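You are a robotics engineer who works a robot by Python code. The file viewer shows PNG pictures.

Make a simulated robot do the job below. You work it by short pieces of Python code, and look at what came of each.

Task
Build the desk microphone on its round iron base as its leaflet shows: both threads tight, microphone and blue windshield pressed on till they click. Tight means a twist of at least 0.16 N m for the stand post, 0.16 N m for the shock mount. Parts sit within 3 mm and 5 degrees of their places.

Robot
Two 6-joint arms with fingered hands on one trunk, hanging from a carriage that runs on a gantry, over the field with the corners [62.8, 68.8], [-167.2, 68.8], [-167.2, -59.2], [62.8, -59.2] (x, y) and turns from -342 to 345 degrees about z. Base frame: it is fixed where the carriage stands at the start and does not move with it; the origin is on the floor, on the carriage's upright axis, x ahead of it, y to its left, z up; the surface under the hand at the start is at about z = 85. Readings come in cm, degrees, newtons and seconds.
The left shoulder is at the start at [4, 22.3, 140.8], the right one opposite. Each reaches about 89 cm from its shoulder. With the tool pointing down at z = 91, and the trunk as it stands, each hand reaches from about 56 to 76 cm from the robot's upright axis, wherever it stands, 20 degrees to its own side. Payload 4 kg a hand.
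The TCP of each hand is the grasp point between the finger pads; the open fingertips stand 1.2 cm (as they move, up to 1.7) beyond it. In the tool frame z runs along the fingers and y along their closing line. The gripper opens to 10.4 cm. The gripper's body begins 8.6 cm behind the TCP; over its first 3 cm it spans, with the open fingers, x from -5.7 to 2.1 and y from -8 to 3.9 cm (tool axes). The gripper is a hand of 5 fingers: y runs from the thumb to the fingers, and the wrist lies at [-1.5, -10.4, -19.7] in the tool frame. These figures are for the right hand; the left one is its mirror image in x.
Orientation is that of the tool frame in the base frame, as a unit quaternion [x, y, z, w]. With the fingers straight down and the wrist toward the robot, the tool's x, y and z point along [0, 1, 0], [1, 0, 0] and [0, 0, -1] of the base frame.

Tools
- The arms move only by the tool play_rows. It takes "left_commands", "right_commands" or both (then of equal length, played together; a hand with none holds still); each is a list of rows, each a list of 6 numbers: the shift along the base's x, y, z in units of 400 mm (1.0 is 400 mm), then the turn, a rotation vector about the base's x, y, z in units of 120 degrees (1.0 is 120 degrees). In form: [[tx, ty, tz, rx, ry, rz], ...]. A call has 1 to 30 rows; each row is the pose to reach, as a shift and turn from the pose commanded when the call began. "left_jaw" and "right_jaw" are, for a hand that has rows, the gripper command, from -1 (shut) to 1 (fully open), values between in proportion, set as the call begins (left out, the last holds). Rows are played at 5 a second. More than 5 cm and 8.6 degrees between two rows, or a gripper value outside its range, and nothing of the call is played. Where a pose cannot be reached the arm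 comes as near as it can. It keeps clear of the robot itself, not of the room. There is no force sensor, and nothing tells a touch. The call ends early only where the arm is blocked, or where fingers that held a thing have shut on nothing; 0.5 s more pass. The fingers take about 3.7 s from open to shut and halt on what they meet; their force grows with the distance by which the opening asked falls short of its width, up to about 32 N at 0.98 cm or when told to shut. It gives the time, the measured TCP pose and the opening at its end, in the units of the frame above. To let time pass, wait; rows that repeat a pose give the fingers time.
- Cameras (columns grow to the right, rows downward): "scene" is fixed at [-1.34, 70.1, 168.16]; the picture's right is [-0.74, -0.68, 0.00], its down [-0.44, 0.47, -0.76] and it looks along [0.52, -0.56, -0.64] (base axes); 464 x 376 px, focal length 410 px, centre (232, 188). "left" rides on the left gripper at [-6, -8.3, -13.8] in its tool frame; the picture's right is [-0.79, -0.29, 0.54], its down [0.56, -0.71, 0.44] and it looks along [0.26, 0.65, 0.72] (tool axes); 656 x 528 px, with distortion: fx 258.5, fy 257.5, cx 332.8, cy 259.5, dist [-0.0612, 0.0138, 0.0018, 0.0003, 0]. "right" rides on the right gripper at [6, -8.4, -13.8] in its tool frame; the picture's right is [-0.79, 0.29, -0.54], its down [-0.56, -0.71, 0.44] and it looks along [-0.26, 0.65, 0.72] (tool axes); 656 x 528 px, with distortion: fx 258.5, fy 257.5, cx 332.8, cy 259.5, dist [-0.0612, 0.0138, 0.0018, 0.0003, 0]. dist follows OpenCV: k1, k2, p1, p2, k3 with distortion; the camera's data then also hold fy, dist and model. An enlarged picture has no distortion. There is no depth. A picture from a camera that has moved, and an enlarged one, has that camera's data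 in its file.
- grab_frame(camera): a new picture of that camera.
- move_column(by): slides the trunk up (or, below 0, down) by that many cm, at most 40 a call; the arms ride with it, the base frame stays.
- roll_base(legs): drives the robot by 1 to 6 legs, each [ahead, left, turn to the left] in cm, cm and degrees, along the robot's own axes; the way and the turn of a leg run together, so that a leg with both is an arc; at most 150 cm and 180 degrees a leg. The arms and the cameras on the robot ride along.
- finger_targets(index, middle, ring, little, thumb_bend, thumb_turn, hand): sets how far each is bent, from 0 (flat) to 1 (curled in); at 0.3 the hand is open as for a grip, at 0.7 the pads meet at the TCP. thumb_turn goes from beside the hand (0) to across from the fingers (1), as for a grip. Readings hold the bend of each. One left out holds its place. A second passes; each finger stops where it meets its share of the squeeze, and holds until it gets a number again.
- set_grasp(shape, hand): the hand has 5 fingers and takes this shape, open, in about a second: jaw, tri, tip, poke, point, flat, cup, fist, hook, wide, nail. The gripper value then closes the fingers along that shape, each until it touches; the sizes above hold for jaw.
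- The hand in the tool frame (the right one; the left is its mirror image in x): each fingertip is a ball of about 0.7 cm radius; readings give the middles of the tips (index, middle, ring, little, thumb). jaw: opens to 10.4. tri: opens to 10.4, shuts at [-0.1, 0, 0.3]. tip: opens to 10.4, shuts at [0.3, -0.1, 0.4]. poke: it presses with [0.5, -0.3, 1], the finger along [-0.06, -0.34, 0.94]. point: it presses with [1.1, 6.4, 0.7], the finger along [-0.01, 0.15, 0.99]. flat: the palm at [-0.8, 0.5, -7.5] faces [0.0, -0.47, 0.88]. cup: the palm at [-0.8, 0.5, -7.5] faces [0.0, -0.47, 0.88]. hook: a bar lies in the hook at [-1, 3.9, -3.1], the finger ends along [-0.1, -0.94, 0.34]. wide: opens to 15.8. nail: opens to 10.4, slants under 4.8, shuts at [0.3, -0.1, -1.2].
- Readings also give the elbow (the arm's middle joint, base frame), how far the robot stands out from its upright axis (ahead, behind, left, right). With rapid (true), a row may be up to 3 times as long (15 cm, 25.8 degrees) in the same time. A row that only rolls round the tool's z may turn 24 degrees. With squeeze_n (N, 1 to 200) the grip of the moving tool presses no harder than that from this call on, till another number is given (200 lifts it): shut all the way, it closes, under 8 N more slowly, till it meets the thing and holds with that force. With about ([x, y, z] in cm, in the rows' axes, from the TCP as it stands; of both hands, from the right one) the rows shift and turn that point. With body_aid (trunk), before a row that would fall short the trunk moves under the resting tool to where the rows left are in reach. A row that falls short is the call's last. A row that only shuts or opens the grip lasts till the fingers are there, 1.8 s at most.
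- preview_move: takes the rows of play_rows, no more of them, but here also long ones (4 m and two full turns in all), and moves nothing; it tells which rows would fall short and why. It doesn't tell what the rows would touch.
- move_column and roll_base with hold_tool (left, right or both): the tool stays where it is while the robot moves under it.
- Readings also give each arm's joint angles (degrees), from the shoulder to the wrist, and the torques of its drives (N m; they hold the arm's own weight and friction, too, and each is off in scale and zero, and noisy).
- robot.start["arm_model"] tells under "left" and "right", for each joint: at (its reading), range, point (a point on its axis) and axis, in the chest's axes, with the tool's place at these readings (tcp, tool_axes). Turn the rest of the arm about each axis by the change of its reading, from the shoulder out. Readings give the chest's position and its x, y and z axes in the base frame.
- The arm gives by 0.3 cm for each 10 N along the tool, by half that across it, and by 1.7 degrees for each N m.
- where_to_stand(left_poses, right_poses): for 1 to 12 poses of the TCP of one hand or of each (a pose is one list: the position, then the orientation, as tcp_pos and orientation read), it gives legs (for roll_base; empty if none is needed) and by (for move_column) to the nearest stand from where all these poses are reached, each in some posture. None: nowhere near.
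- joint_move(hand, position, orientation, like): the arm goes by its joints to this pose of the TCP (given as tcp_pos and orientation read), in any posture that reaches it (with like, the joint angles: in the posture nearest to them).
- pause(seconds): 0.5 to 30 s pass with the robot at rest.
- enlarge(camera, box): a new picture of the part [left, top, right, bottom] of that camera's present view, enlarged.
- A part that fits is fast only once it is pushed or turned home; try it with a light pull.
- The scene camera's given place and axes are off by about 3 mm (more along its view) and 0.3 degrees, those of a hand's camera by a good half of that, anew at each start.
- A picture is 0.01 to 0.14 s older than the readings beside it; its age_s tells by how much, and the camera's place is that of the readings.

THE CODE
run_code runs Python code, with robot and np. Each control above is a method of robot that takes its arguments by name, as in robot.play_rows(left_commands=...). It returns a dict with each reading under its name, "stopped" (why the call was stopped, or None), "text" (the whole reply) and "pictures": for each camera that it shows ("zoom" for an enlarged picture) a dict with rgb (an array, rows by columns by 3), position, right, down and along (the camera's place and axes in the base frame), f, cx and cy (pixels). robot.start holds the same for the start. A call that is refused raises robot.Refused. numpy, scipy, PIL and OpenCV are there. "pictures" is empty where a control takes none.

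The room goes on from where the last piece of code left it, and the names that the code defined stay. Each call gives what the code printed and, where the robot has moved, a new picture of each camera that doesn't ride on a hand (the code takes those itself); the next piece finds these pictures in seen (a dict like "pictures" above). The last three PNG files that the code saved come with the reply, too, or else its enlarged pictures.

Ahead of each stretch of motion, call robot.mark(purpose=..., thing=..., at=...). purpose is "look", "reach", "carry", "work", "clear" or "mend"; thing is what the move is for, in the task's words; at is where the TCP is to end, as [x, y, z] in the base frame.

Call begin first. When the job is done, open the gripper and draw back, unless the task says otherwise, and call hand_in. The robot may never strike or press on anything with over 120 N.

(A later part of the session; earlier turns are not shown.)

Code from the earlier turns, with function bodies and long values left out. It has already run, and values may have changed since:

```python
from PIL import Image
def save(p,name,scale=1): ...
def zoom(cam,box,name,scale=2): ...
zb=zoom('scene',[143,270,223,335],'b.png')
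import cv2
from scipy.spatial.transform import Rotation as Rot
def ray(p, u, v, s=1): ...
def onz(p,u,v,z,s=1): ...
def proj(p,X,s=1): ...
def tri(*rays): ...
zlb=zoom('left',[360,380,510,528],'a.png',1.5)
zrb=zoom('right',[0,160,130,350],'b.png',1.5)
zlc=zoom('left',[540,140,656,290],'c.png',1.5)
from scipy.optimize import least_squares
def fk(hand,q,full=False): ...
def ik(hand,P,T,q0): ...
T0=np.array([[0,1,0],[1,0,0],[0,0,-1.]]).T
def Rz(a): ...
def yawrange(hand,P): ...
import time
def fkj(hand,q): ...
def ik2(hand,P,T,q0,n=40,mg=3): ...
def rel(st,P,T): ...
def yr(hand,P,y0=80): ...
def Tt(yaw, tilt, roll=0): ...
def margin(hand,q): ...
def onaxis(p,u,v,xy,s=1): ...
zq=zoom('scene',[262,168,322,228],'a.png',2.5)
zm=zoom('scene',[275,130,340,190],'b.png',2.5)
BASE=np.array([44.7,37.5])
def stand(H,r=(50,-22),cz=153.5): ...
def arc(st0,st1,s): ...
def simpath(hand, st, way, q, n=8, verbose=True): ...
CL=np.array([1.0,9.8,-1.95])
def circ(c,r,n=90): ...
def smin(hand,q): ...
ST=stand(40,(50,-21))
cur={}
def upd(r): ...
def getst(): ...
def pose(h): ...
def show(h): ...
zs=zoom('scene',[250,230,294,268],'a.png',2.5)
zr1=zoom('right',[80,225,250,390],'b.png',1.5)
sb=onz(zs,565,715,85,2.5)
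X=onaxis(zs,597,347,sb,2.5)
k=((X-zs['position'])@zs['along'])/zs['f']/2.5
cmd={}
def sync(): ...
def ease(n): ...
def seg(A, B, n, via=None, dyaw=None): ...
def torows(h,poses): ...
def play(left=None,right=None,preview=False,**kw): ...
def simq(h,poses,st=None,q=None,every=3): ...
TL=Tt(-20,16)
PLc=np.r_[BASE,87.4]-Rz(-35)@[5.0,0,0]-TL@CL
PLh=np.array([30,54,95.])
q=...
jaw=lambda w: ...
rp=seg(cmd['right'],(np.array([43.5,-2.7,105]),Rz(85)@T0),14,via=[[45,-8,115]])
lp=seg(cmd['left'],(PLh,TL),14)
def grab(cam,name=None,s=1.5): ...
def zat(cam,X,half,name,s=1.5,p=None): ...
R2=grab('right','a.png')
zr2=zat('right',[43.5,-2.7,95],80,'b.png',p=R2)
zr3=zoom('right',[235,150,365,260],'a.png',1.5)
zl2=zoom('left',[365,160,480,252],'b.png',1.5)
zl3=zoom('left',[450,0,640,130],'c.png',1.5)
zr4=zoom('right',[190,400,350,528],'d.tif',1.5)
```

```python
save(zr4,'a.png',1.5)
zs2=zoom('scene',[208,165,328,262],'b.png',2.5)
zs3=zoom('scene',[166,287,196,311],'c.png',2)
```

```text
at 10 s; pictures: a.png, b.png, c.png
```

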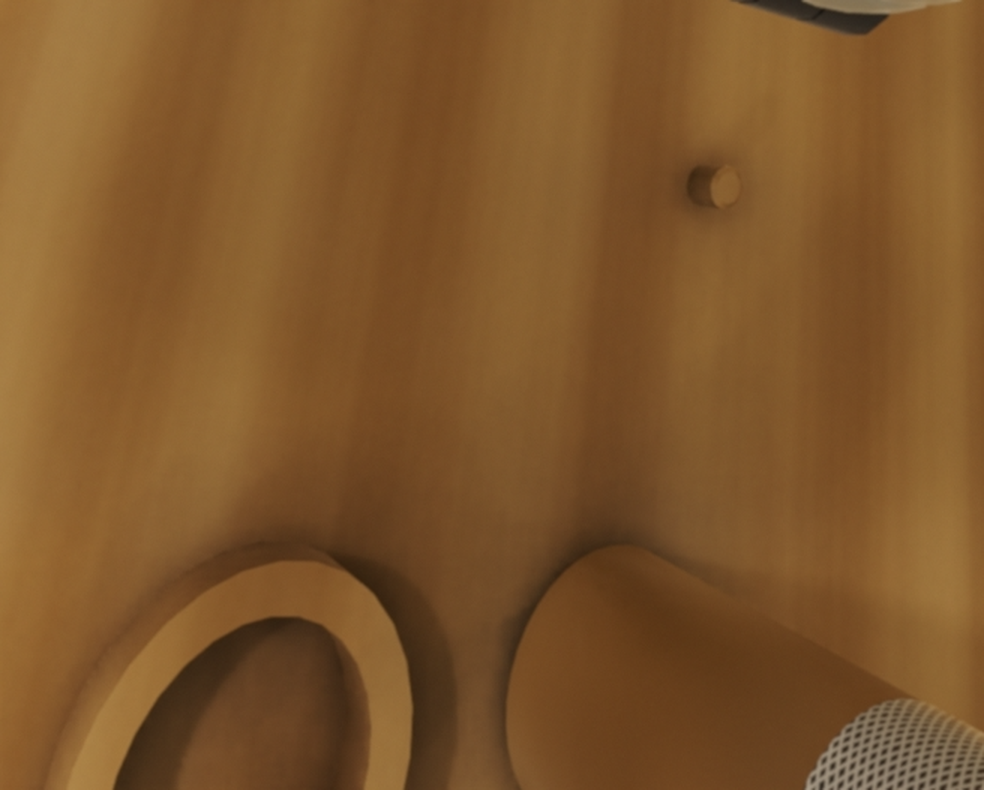

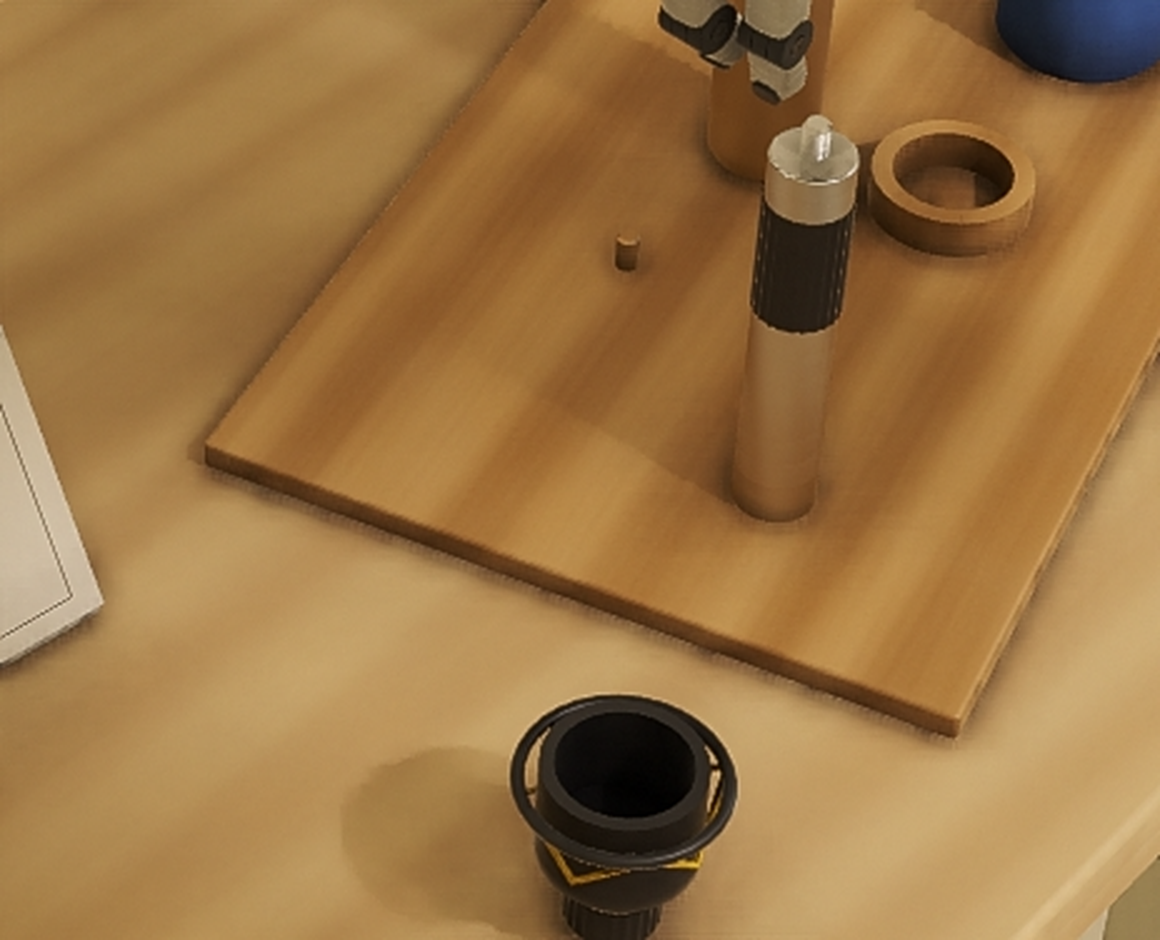

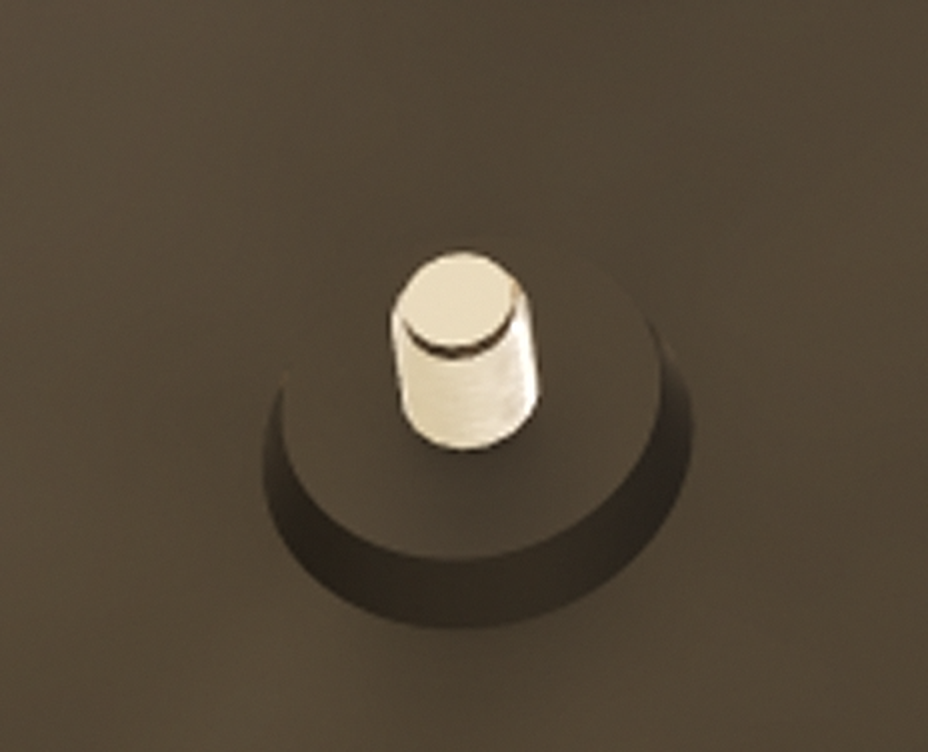

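```python
OBS=[]
def ob(n,cam,p,u,v,s,sig=2.5): OBS.append((n,cam,p,u,v,s,sig))
ob('stud','scene',zs3,459,299,2,3);ob('stud','left',zlb,385,379,1.5,2);ob('stud','left',zl2,355,248,1.5,2);ob('stud','right',zr3,764,151.5,1.5,2)
ob('boss','scene',zs3,471,397,2,5);ob('boss','left',zl2,389,304,1.5,3);ob('boss','left',zlb,403,376,1.5,3)
ob('mount','scene',zs,597,346,2.5,3);ob('mount','right',zr3,269,574,1.5,3);ob('mount','left',zl3,699,194,1.5,4)
ob('peg','scene',zq,282,337,2.5);ob('peg','right',zr1,182,186,1.5);ob('peg','right',zr4,726,187,1.5,2);ob('peg','left',zl3,526,136,1.5)
ob('c4','scene',zs2,205,443,2.5);ob('c4','left',zlc,517,488,1.5,4);ob('c4','left',zl3,146,488,1.5)
ob('c4b','scene',zs2,206,463,2.5);ob('c4b','left',zl3,153,507,1.5)
ob('c3','scene',zs2,960,720,2.5);ob('c3','right',zr2,30,137,1.5,3)
ob('c1','scene',zm,78,333,2.5,3);ob('c1','right',zrb,438,228,1.5,4);ob('c1','right',zr1,878,236,1.5,3);ob('c1','left',zl3,466,45,1.5,3)
ob('mic','scene',zm,322,166,2.5);ob('mic','right',zr1,414,116,1.5,2)
ob('ring','scene',zq,810,229,2.5);ob('ring','right',zr1,300,499,1.5)
ob('pst','scene',zq,589,153,2.5);ob('pst','right',zr2,682,334,1.5)
ob('ptop','scene',zq,582,200,2.5);ob('ptop','right',zr2,645,353,1.5)
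ob('lf','scene',zs2,72,596,2.5,2);ob('lf','left',zlc,265,702,1.5,2);ob('lf','left',zl3,48,607,1.5,2)
CAL={c:np.zeros(6) for c in('scene','left','right')}
def cmat(p):
    M=np.array([p['right'],p['down'],p['along']]).T; U,_,Vt=np.linalg.svd(M); return U@Vt
def corr(p,cam,d=None):
    d=CAL[cam] if d is None else d
    M=cmat(p); M2=M@cv2.Rodrigues(np.radians(d[3:]))[0]
    q=dict(p); q.update(position=np.array(p['position'])+M@d[:3],right=M2[:,0],down=M2[:,1],along=M2[:,2]); return q
def bundle(verbose=True):
    names=sorted({o[0] for o in OBS}); keys=sorted({tuple(np.round(o[2]['position'],0)) for o in OBS if o[1]!='scene'})
    X0=[tri(*[ray(o[2],o[3],o[4],o[5]) for o in OBS if o[0]==n])[0] for n in names]
    cams=['scene','left','right']; pri=np.r_[[.3,.3,.6,.3,.3,.3],[.17,.17,.3,.17,.17,.17]*2]
    def f(x):
        r=[x[:18]/pri,x[18:18+6*len(keys)]/np.tile([.03,.03,.03,.05,.05,.05],len(keys))]; X=x[18+6*len(keys):].reshape(-1,3)
        for n,c,p,u,v,s,sig in OBS:
            d=x[6*cams.index(c):][:6].copy()
            if c!='scene': d+=x[18+6*keys.index(tuple(np.round(p['position'],0))):][:6]
            r.append((proj(corr(p,c,d),X[names.index(n)],s)[0]-[u,v])/sig)
        return np.concatenate(r)
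    r=least_squares(f,np.r_[np.zeros(18+6*len(keys)),np.ravel(X0)])
    sd=np.sqrt(np.diag(np.linalg.inv(r.jac.T@r.jac)))
    for i,c in enumerate(cams): CAL[c]=r.x[6*i:6*i+6]; print(c,CAL[c],sd[6*i:6*i+6])
    X=r.x[18+6*len(keys):].reshape(-1,3);S=sd[18+6*len(keys):].reshape(-1,3)
    res=r.fun[18+6*len(keys):].reshape(-1,2)
    print('cost',2*r.cost,[(o[0],o[1],e.round(1).tolist()) for o,e in zip(OBS,res) if np.abs(e).max()>1.5])
    if verbose:
        for n,x,s in zip(names,X,S): print(n,x,s)
    return dict(zip(names,X))
PTS=bundle()
```

```text
scene [-0.06  0.19  0.05 -0.3  -0.06  0.22] [0.22 0.22 0.27 0.11 0.11 0.12]
left [ 0.04  0.11 -0.31 -0.08  0.04 -0.07] [0.13 0.12 0.16 0.11 0.13 0.09]
right [-0.17 -0.29  0.04  0.07 -0.08  0.11] [0.11 0.11 0.13 0.13 0.12 0.1 ]
cost 18.428330486238217 []
boss [44.46 37.74 87.72] [0.1  0.13 0.15]
c1 [ 66.21 -25.51  85.76] [0.14 0.11 0.22]
c3 [34.65  1.27 85.77] [0.08 0.1  0.18]
c4 [57.78  7.18 85.76] [0.13 0.17 0.21]
c4b [57.74  7.19 84.98] [0.19 0.22 0.24]
lf [56.13 14.61 85.99] [0.1  0.14 0.18]
mic [ 53.68 -15.22 100.84] [0.11 0.07 0.19]
mount [37.95 12.51 90.7 ] [0.08 0.11 0.15]
peg [53.43 -7.74 86.89] [0.1  0.08 0.18]
pst [43.8  -2.49 99.89] [0.09 0.09 0.16]
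ptop [43.8  -2.52 98.82] [0.08 0.09 0.16]
ring [ 47.54 -17.02  87.21] [0.11 0.08 0.21]
stud [44.5  37.72 88.89] [0.1  0.13 0.14]
at 10 s; pictures: none, as the robot has not moved
```

```python
sync()
T=Rz(85)@T0; G=np.array([-0.1,0.1,0])
P=np.array([43.8,-2.5,96.3])-T@G
robot.mark(purpose='reach',thing='stand post',at=P.tolist())
play(right=seg(cmd['right'],(P,T),7),right_jaw=jaw(4.4))
show('right')
play(right=[(P,T)]*2,right_jaw=-1,squeeze_n=20)
show('right');print(cur['right_fingertips'],cur['right_bend'])
R3=grab('right'); zr5=zat('right',[43.8,-2.5,94],85,'a.png',p=R3)
zs4=zat('scene',[43.8,-2.5,94],40,'b.png',2)
```

```text
right [43.64 -2.53 96.24] yaw 85.0 z [0.002, -0.006, -1.0] w 4.3 q [21.7, 11.5, 0.0, 67.1, 47.4, -87.2, -87.6] tau [12.98, 2.53, -0.41, 6.23, -0.07, 0.05, -0.07]
right [43.63 -2.53 96.24] yaw 85.0 z [0.002, -0.006, -1.0] w 1.65 q [21.7, 11.5, 0.0, 67.2, 47.4, -87.1, -87.6] tau [13.8, 3.31, -0.97, 6.6, 0.0, -0.04, -0.13]
[[0.72, 1.18, 0.38], [-0.99, 1.49, 0.34], [-2.72, -0.68, -6.28], [-4.21, -0.97, -6.68], [0.07, -1.83, 0.26]] [0.66, 0.64, 1.0, 1.0, 0.62, 1.0]
at 14 s; pictures: scene, a.png, b.png
```

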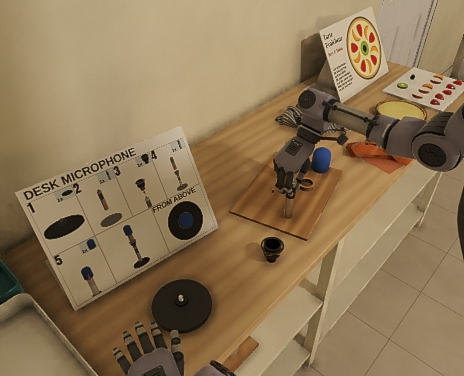

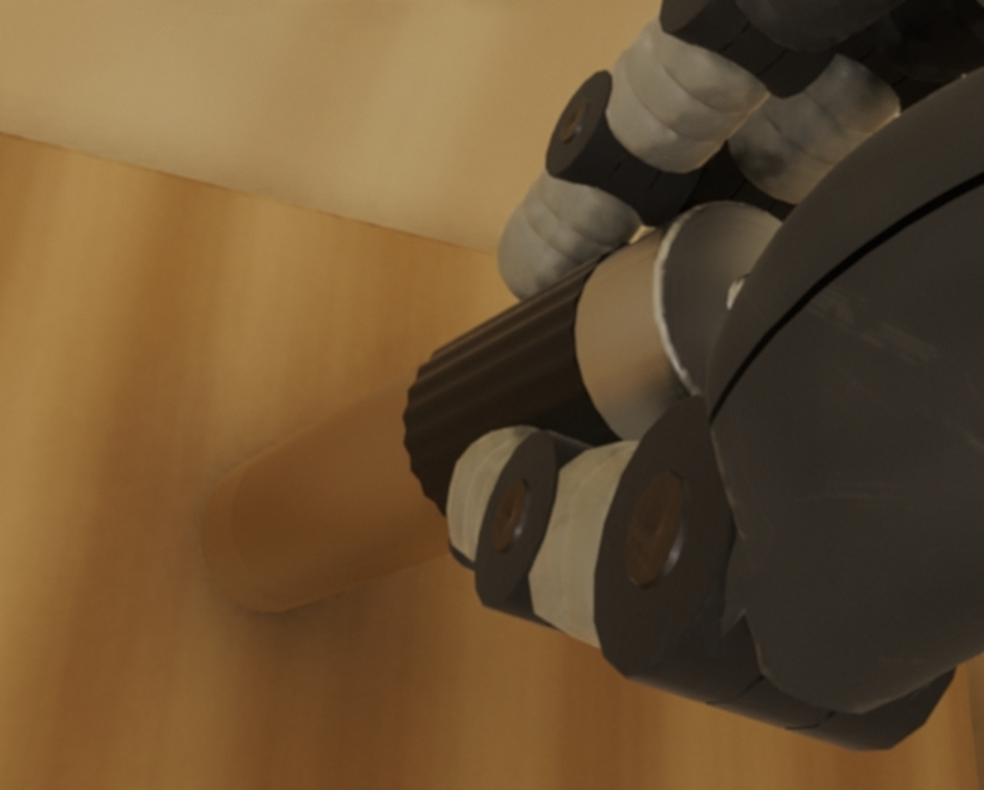

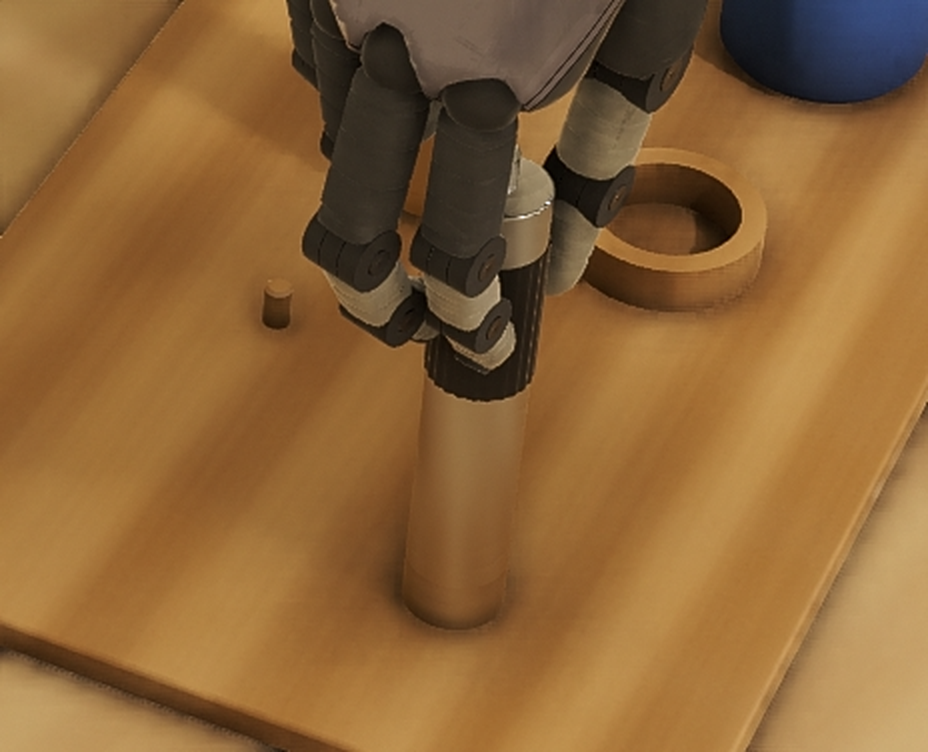

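```python
def ringpts(c,ax,r,n=72):
    ax=np.array(ax,float);ax/=np.linalg.norm(ax); u=np.cross(ax,[0,1,0]);u/=np.linalg.norm(u);v=np.cross(ax,u)
    a=np.linspace(0,2*np.pi,n,endpoint=False); return np.array(c)+r*(np.outer(np.cos(a),u)+np.outer(np.sin(a),v))
def overlay(p,cam,models,name,s=1.5):
    im=np.array(Image.fromarray(p['rgb']).resize((int(p['rgb'].shape[1]*s),int(p['rgb'].shape[0]*s)),Image.LANCZOS))
    im=(255*(im/255.)**0.75).astype(np.uint8)
    pc=corr(p,cam)
    for (b,ax,prof),col in zip(models,[(0,255,0),(255,0,0),(0,255,255),(255,0,255)]):
        ax=np.array(ax,float)/np.linalg.norm(ax)
        for h,r in prof:
            for u,v in proj(pc,ringpts(np.array(b)+ax*h,ax,r,48),s): cv2.circle(im,(int(round(u)),int(round(v))),1,col,-1)
    Image.fromarray(im).save(name)
POST=[(0,1.25),(7.5,1.32),(11.5,1.25),(13,1.22),(14.05,0.3)]
overlay(zr5,'right',[([43.8,-2.5,85.8],[0,0,1],POST)],'a.png')
robot.mark(purpose='carry',thing='stand post',at=[44.5,37.7,100])
P1=P+[0,0,8]
play(right=seg(cmd['right'],(P1,T),7))
show('right');print(cur['right_fingertips'],cur['right_bend'])
zr6=zat('right',[43.8,-2.5,102],85,'x.tif'); zs5=zat('scene',[43.8,-2.5,101],34,'x.tif',2)
overlay(zr6,'right',[([43.8,-2.5,93.8],[0,0,1],POST)],'b.png');overlay(zs5,'scene',[([43.8,-2.5,93.8],[0,0,1],POST)],'c.png',2)
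```

```text
right [ 43.67  -2.57 104.22] yaw 85.0 z [0.002, -0.008, -1.0] w 1.45 q [19.7, 14.0, 0.0, 84.4, 50.4, -97.4, -76.2] tau [13.91, 3.98, -0.5, 6.74, 0.23, 0.16, -0.1]
[[0.72, 1.18, 0.38], [-0.99, 1.49, 0.34], [-2.7, -0.33, -6.63], [-4.28, -0.74, -7.09], [0.07, -1.83, 0.26]] [0.66, 0.64, 1.0, 1.0, 0.62, 1.0]
at 16 s; pictures: scene, a.png, b.png, c.png
```

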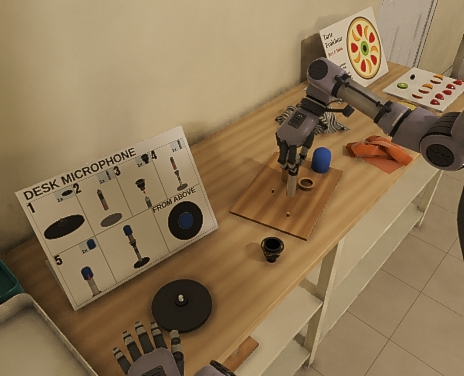

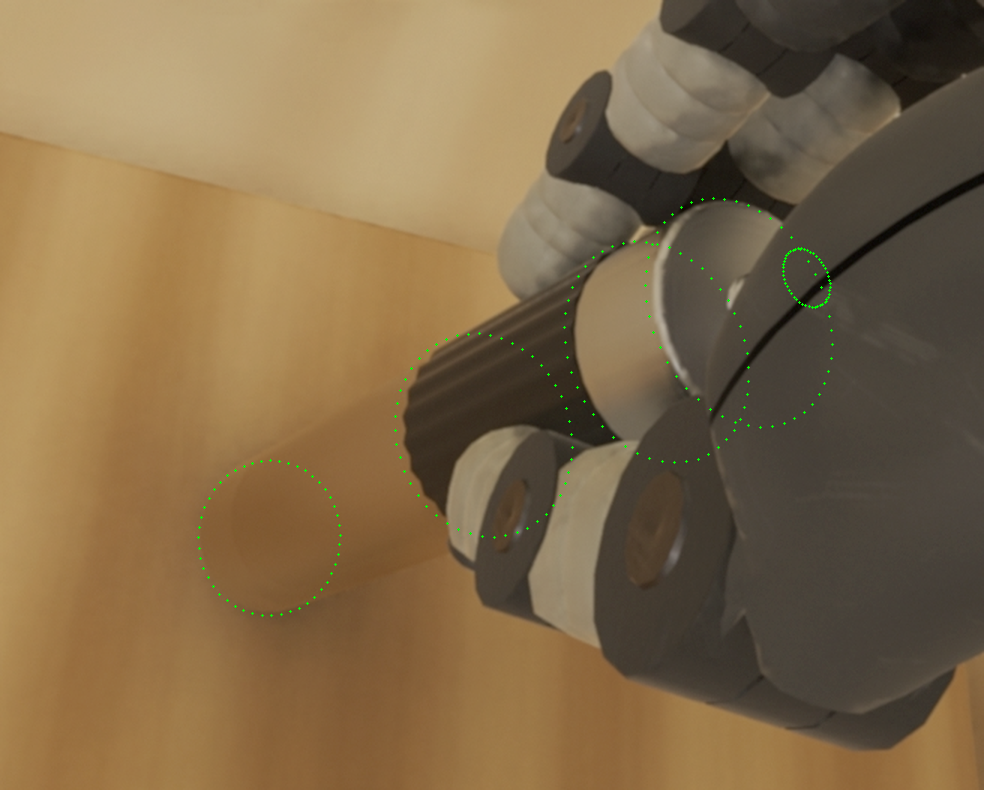

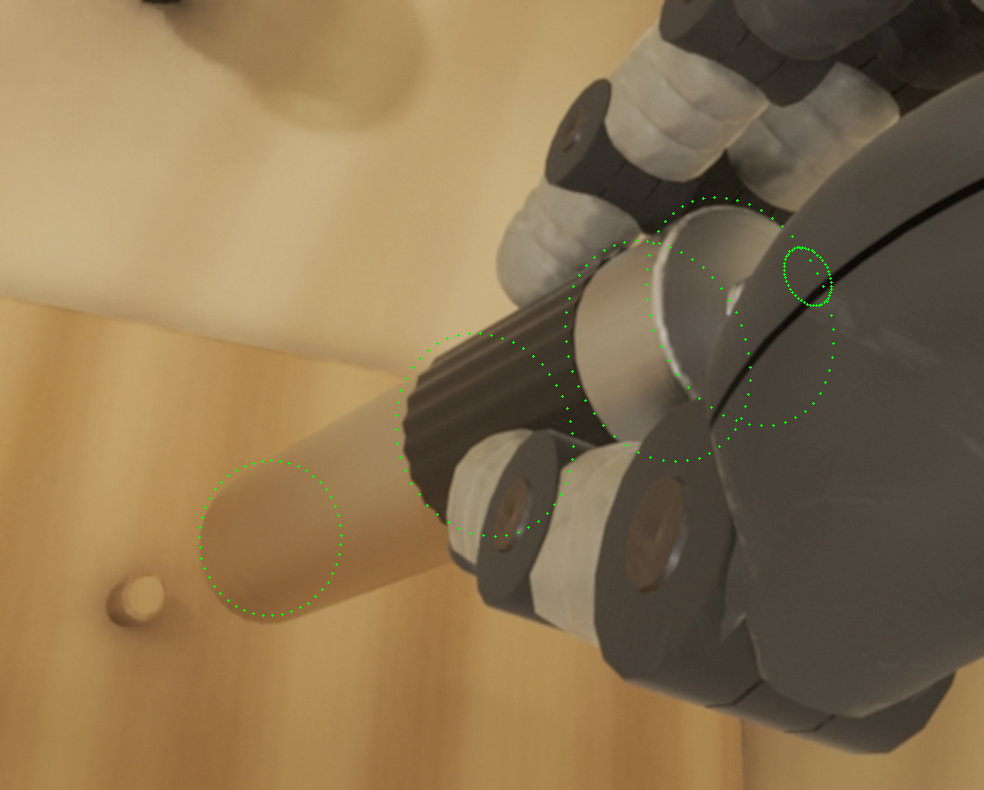

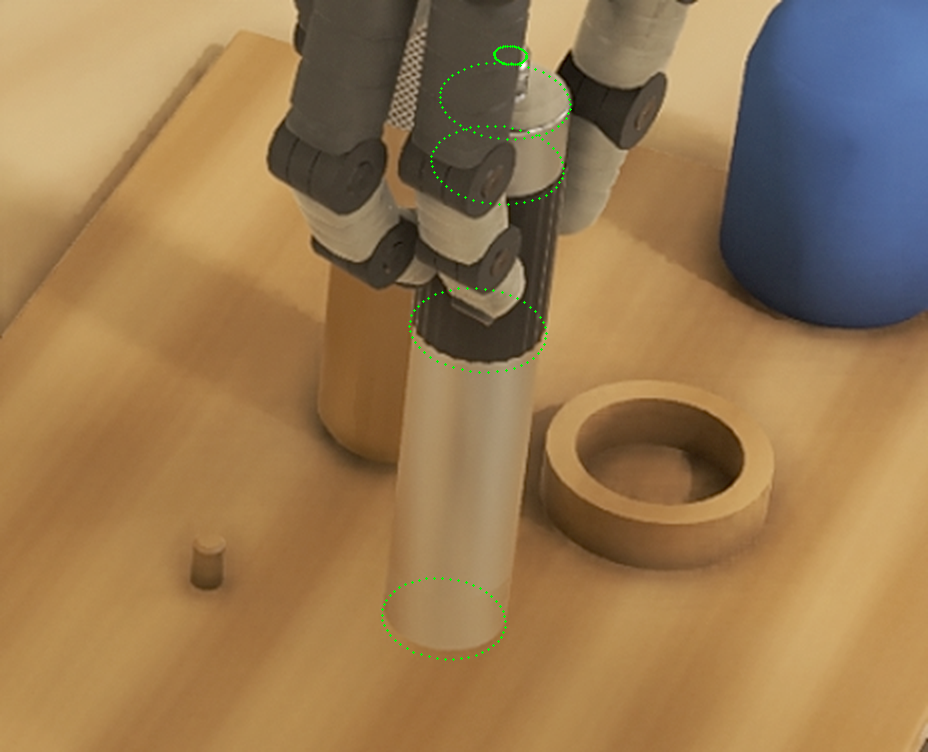

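```python
robot.mark(purpose='carry',thing='stand post',at=[44.5,37.7,100.2])
upd(robot.roll_base(legs=[[0,0,float(40-getst()[2])]],hold_tool='left'))
print(getst());show('left');show('right');sync()
BASE=np.array([44.49,37.73])
print(rel(getst(),np.r_[BASE,99],T0)[0])
# base surface profile
o=[]
for n,(u,v) in dict(a=(340,404),).items(): pass
overlay(zl2,'left',[(np.r_[BASE,85],[0,0,1],[(0,7),(1.0,7),(1.4,6.6),(2.1,1.6),(2.7,1.4),(3.9,0.4)])],'a.png')
overlay(zb,'scene',[(np.r_[BASE,85],[0,0,1],[(0,7),(1.0,7),(1.4,6.6),(2.1,1.6),(2.7,1.4),(3.9,0.4)])],'b.png',2)
```

```text
[ -7.15  21.34  32.01 153.38]
left [30.   54.   95.02] yaw -19.9 z [0.263, -0.091, -0.961] w 0.0 q [4.6, -7.9, 0.0, 83.3, 38.8, -58.3, -65.8] tau [10.43, -1.91, -0.38, 8.59, 0.41, 0.52, -0.03]
right [ 48.98  25.1  104.14] yaw 113.9 z [0.005, -0.003, -1.0] w 1.52 q [19.8, 13.9, 0.0, 84.1, 50.4, -97.3, -76.3] tau [13.95, 4.02, 0.05, 6.4, 0.09, 0.19, -0.09]
[ 52.48 -13.48 -54.38]
at 21 s; pictures: scene, a.png, b.png
```

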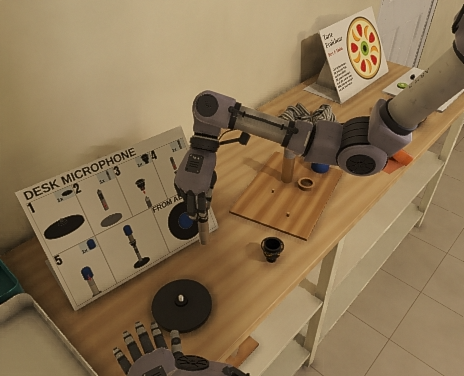

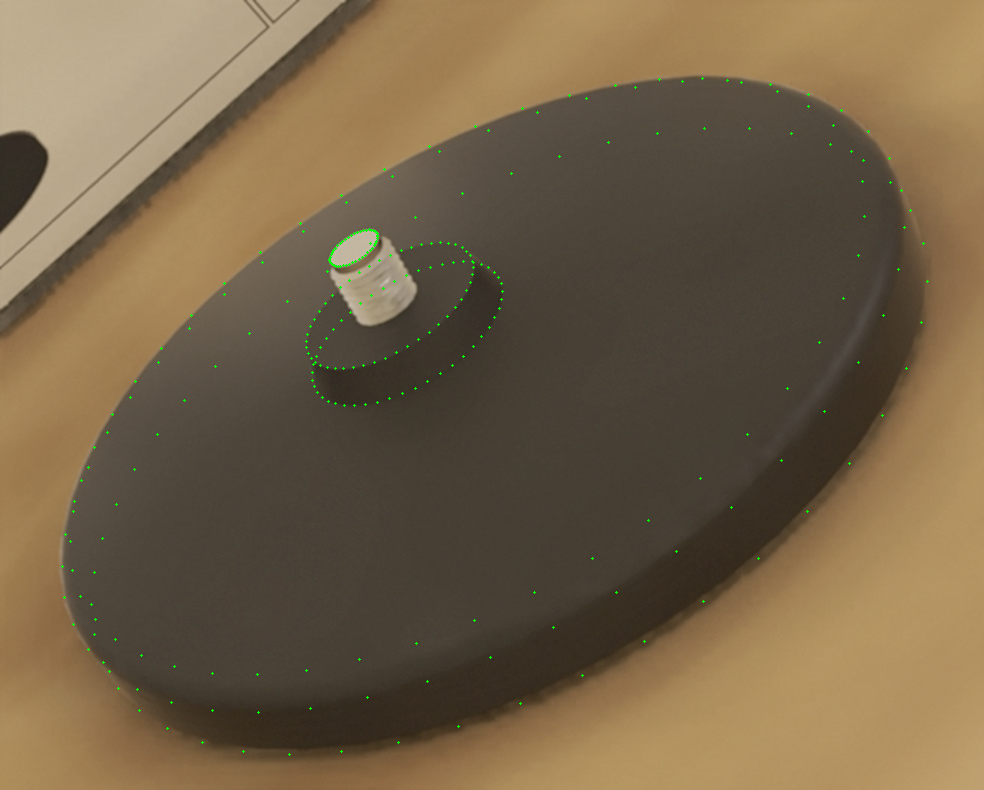

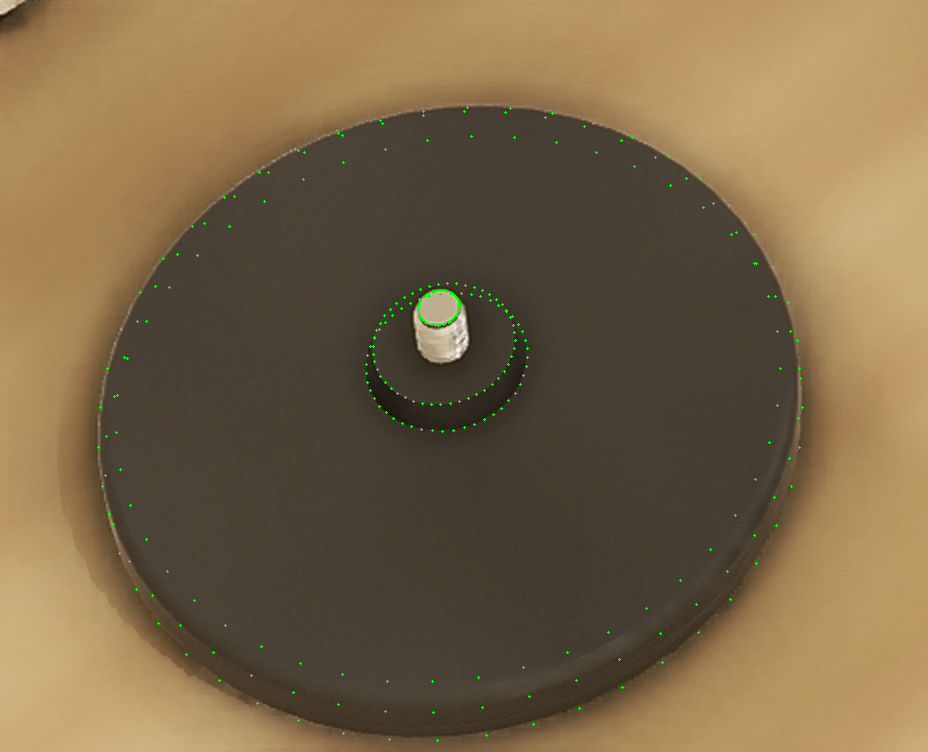

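```python
print({k:v for k,v in cur.items() if not k.startswith(('left','right'))})
def equiv(stn,P,T):
    p,t=rel(stn,P,T); s=getst(); R=Rz(s[2]); return R@p+[s[0],s[1],s[3]],R@t
PLc=np.r_[BASE,87.3]-Rz(-35)@[5.0,0,0]-TL@CL
for H in (32,36,40):
    s=getst(); s[2]=H; print('=== H',H)
    lp=seg(cmd['left'],equiv(s,PLc,TL),8); play(left=lp,preview=True)
    rp=[equiv(s,np.r_[BASE,99],Rz(H+y)@T0) for y in [100,120,140]+list(range(120,-141,-20))]
    play(right=rp,preview=True)
```

```text
{'stopped': None, 'time': 20.6, 'trunk travel left (down, up)': [-70.7, 9.3], 'robot x, y, heading': [-7.37, 21.34, 32.1], 'stands out': [58.3, 9.4, 28.6, 42.1], 'chest position': [-7.15, 21.34, 153.38], 'chest axes': [[0.8479, 0.5301, -0.0001], [-0.5301, 0.8479, 0.0002], [0.0001, -0.0001, 1.0]], 'cut short': 'leg 1'}
=== H 32
left hand would fall short: row 4, 5, 6, 7, 8 (row 4: the arm would meet the robot's body; short by 2.4 cm and 0.0 degrees; another posture of the arm reaches the last pose; with body_aid the robot looks for a place from which the rows are in reach)
left fingertips at the last pose, as now bent (base frame): [[39.0, 38.5, 87.2], [41.1, 40.4, 87.3], [41.0, 43.1, 87.6], [39.4, 46.2, 88.1], [34.1, 37.5, 88.7]]
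right hand would fall short: row 3, 9, 10, 11, 12, 13, 14, 15, 16, 17 (row 3: the arm is stretched; short by 0.2 cm and 8.0 degrees; the last pose is in reach with the trunk moved by -5.0 cm; with body_aid the robot looks for a place from which the rows are in reach)
right fingertips at the last pose, as now bent (base frame): [[44.7, 36.5, 98.7], [43.0, 36.7, 98.7], [42.0, 39.1, 105.7], [40.5, 39.8, 106.2], [45.0, 39.4, 98.8]]
=== H 36
left hand would fall short: row 3, 4, 5, 6, 7, 8 (row 3: the arm would meet the robot's body; short by 1.4 cm and 0.0 degrees; no clear posture reaches the last pose from here; with body_aid the robot looks for a place from which the rows are in reach)
left fingertips at the last pose, as now bent (base frame): [[40.1, 35.2, 87.2], [42.3, 36.9, 87.3], [42.4, 39.6, 87.6], [41.1, 42.9, 88.1], [35.1, 34.6, 88.7]]
right hand would fall short: row 10, 11, 12, 13, 14, 15, 16, 17 (row 10: the arm would meet the robot's body; short by 0.0 cm and 13.0 degrees; another posture of the arm reaches the last pose; with body_aid the robot looks for a place from which the rows are in reach)
right fingertips at the last pose, as now bent (base frame): [[45.7, 32.8, 98.7], [44.0, 33.1, 98.7], [43.0, 35.4, 105.7], [41.5, 36.2, 106.2], [46.1, 35.8, 98.8]]
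=== H 40
left hand would fall short: row 3, 4, 5, 6, 7, 8 (row 3: the arm would meet the robot's body; short by 2.7 cm and 1.0 degrees; no clear posture reaches the last pose from here; with body_aid the robot looks for a place from which the rows are in reach)
left fingertips at the last pose, as now bent (base frame): [[40.9, 31.9, 87.2], [43.3, 33.5, 87.3], [43.6, 36.1, 87.6], [42.4, 39.4, 88.1], [35.9, 31.6, 88.7]]
right hand would fall short: row 11, 12, 13, 14, 15, 16, 17 (row 11: the arm would meet the robot's body; short by 0.0 cm and 14.0 degrees; another posture of the arm reaches the last pose; with body_aid the robot looks for a place from which the rows are in reach)
right fingertips at the last pose, as now bent (base frame): [[46.5, 29.1, 98.7], [44.8, 29.4, 98.7], [43.7, 31.7, 105.7], [42.3, 32.5, 106.2], [46.8, 32.1, 98.8]]
at 21 s; pictures: scene
```

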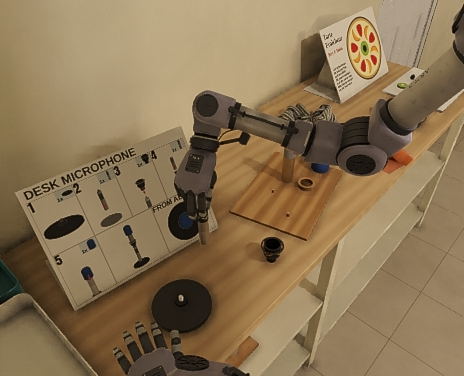

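```python
import re
def world(st,P,T): R=Rz(st[2]); return R@P+[st[0],st[1],st[3]],R@T
def pv(h,poses):
    t=robot.preview_move(**{h+'_commands':torows(h,poses)})['text'].split('\n')[0]
    m=re.search(r'\(row (\d+): ([^;]*)',t); return (int(m.group(1)),m.group(2)) if m else (None,t[:40])
qc=np.array(cur['left_joint angles'])
for q1,q4 in ((0,80),(10,70),(10,40),(20,60),(20,35),(30,50),(30,35),(40,40),(50,40)):
    qa=np.array([q1,-3,0,q4,30,-60,-60.])
    qs=[qc+(qa-qc)*s for s in np.linspace(0,1,7)[1:]]+[qa+[0,-k,0,0,0,0,0] for k in range(1,20)]
    n,why=pv('left',[world(getst(),*fk('left',q)) for q in qs])
    print(q1,q4,None if n is None else qs[n-1][1],why)
```

```text
0 80 -12.0 the arm would meet the robot's body
10 70 -12.0 the arm would meet the robot's body
10 40 -12.0 the arm would meet the robot's body
20 60 -13.0 the arm would meet the robot's body
20 35 -13.0 the arm would meet the robot's body
30 50 -16.0 the arm would meet the robot's body
30 35 -17.0 the arm would meet the robot's body
40 40 -20.0 the arm would meet the robot's body
50 40 None every row is in reach
at 21 s; pictures: scene
```

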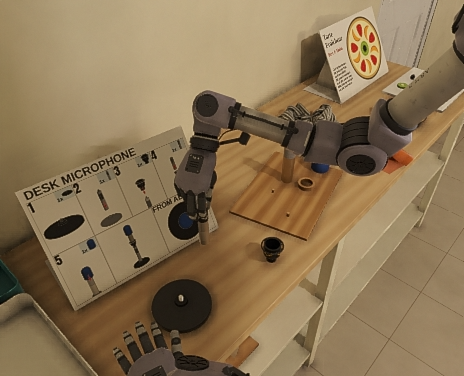

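```python
def q2min(q1): return np.interp(q1,[10,20,30,40,50],[-11,-12,-15,-19,-22])
def bodym(q): return q[1]-q2min(q[0])
def yr(hand,P,y0=70,mg=0.7):
    for seed in ([30,20,0,80,40,-90,-60],[30,10,0,60,60,-60,0]):
        q0,e=ik2(hand,P,Rz(y0)@T0,seed)
        if e<0.1: break
    if e>0.1 or bodym(q0)<mg: return None
    out=[]
    for sg in (-1,1):
        q=q0;a=y0
        while abs(a)<260:
            q2,e=ik2(hand,P,Rz(a+sg*10)@T0,q,15,1.5)
            if e>0.1 or np.abs(q2-q).max()>40 or bodym(q2)<mg: break
            q=q2;a+=sg*10
        out.append(a)
    return out
def leftbest(x,y,cz):
    res=[]
    for tilt in (8,15,22):
      for yaw in (-90,-80,-70,-60,-50):
        T=Tt(yaw,tilt)
        P=np.array([x,y,87.3-cz])-Rz(max(yaw-15,-90))@[5.3,0,0]-T@CL
        q,e=ik2('left',P,T,[25,-10,0,45,50,-50,-100],25,2)
        if e<0.1 and smin('left',q)>2.5: res.append((round(float(bodym(q)),1),round(float(smin('left',q)),1),tilt,yaw))
    return max(res) if res else None
t=time.time()
for cz in (153.4,149,145,141):
  for x in (48,52.5,57,61):
    for y in (-13.5,-17,-21):
        lb=leftbest(x,y,cz)
        if lb and lb[0]>0: print(cz,x,y,lb,yr('right',np.array([x,y,98.5-cz])),yr('right',np.array([x,y,105-cz])))
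print(time.time()-t)
```

```text
153.4 48 -13.5 (2.5, 2.8, 8, -80) [50, 180] [50, 110]
149 48 -13.5 (2.5, 4.1, 8, -90) [50, 120] [60, 90]
149 48 -17 (0.3, 3.2, 8, -90) [30, 110] [40, 90]
149 52.5 -13.5 (3.3, 3.5, 8, -80) [40, 150] [50, 100]
149 57 -13.5 (3.3, 2.9, 8, -70) [40, 110] [40, 130]
149 61 -13.5 (1.2, 3.2, 8, -60) [20, 90] [30, 100]
145 48 -13.5 (3.1, 5.5, 15, -90) [60, 100] [60, 80]
145 48 -17 (0.3, 5.0, 15, -90) [30, 100] [40, 80]
145 52.5 -13.5 (5.6, 3.2, 8, -90) [50, 120] [50, 90]
145 52.5 -17 (0.5, 4.7, 15, -80) [30, 110] [30, 90]
145 57 -13.5 (2.3, 5.3, 15, -70) [40, 120] [40, 110]
145 61 -13.5 (3.9, 3.3, 22, -60) [30, 100] [30, 110]
141 48 -13.5 (4.1, 6.2, 22, -90) [60, 90] None
141 48 -17 (0.9, 5.8, 22, -90) [40, 90] [40, 70]
141 52.5 -13.5 (5.7, 4.7, 15, -90) [50, 100] [50, 80]
141 52.5 -17 (3.1, 4.1, 15, -90) [30, 100] [30, 80]
141 52.5 -21 (1.3, 2.8, 15, -90) [10, 100] [10, 80]
141 57 -13.5 (6.0, 4.5, 15, -80) [40, 140] [40, 90]
141 57 -17 (3.6, 3.8, 15, -80) [20, 140] [20, 90]
141 61 -13.5 (4.2, 5.0, 15, -70) [30, 110] [30, 120]
141 61 -17 (1.8, 4.3, 15, -70) [10, 110] [10, 120]
141 61 -21 (0.3, 2.7, 15, -70) [-10, 100] [-10, 120]
2.342211961746216
at 21 s; pictures: none, as the robot has not moved
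```

```python
for cz in (153.4,160):
  for x in (44,47,50,53):
    print(cz,x,[(y,yr('right',np.array([x,y,98.5-cz]),40,1.5),yr('right',np.array([x,y,105-cz]),40,1.5)) for y in (-26,-29,-32)])
```

```text
153.4 44 [(-26, [-20, 120], [-10, 100]), (-29, [-50, 120], [-40, 100]), (-32, [-140, 120], [-120, 100])]
153.4 47 [(-26, [-30, 140], [-20, 100]), (-29, [-60, 170], [-40, 100]), (-32, [-170, 160], [-120, 100])]
153.4 50 [(-26, [-30, 140], [-20, 110]), (-29, [-160, 130], [-50, 110]), (-32, [-160, 120], [-130, 110])]
153.4 53 [(-26, [-40, 110], [-30, 160]), (-29, [-130, 110], [-160, 140]), (-32, [-130, 100], [-170, 130])]
160 44 [(-26, [-40, 170], [-20, 120]), (-29, [-80, 160], [-50, 120]), (-32, [-160, 140], [-140, 120])]
160 47 [(-26, [-40, 120], [-30, 170]), (-29, [-140, 110], [-60, 170]), (-32, [-140, 110], [-170, 160])]
160 50 [(-26, [-50, 100], [-30, 140]), (-29, [-120, 90], [-160, 130]), (-32, [-120, 90], [-160, 120])]
160 53 [(-26, [-100, 80], [-40, 110]), (-29, [-100, 80], [-130, 110]), (-32, [-100, 70], [-130, 100])]
at 21 s; pictures: none, as the robot has not moved
```

```python
ST=stand(48,(48,-32),153.4); leg=arc(getst(),ST,1)[1]
robot.mark(purpose='carry',thing='stand post',at=[44.5,37.7,100.2])
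r=upd(robot.roll_base(legs=[[float(leg[0]),float(leg[1]),float(48-getst()[2])]])); print(r.get('cut short'))
print(getst(),rel(getst(),np.r_[BASE,99],T0)[0]);sync()
Y0=48+120
T=Rz(Y0)@T0; Gb=np.array([-0.12,0.05,10.42])   # post bottom in tool frame (first guess)
P=np.r_[BASE,89.7]-T@Gb
rp=seg(cmd['right'],(P,T),9)
simq('right',rp,every=4)
play(right=rp)
show('right');show('left');print(getst())
L3=grab('left','c.png',1)
zl4=zat('left',np.r_[BASE,93],75,'x.tif',p=L3); zr7=zat('right',np.r_[BASE,95],85,'x.tif'); zs6=zat('scene',np.r_[BASE,95],45,'x.tif',2)
STUD=[(2.1,1.6),(2.7,1.4),(3.9,0.4)]
POST=[(0,1.25),(7.75,1.3),(11.7,1.25),(13.05,1.22),(14.1,0.3)]
M=[(np.r_[BASE,89.7],[0,0,1],POST),(np.r_[BASE,85],[0,0,1],STUD)]
overlay(zl4,'left',M,'a.png');overlay(zr7,'right',M,'b.png');overlay(zs6,'scene',M,'c.png',2)
```

```text
None
[-11.43  23.54  47.93 153.4 ] [ 48.  -32.  -54.4]
0 [ 20.  14.   0.  83.  51. -98. -79.] e 0.02 s 9.8
4 [  27.   15.    0.   69.   49. -106. -102.] e 0.00 s 7.6
8 [  33.   13.    0.   54.   41. -110. -123.] e 0.00 s 5.4
right [ 44.44  37.74 100.  ] yaw 168.0 z [-0.002, -0.004, -1.0] w 1.52 q [33.6, 13.2, 0.0, 53.2, 41.2, -109.7, -123.2] tau [16.97, 3.48, -0.46, 5.49, -0.3, -0.45, -0.11]
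left [15.38 65.21 94.85] yaw -4.0 z [0.277, -0.015, -0.961] w 0.0 q [4.6, -7.9, 0.0, 83.4, 38.8, -58.3, -65.8] tau [10.6, -1.49, -0.38, 7.63, 0.39, 0.5, 0.01]
[-11.44  23.55  47.95 153.4 ]
at 24 s; pictures: scene, a.png, b.png, c.png
```

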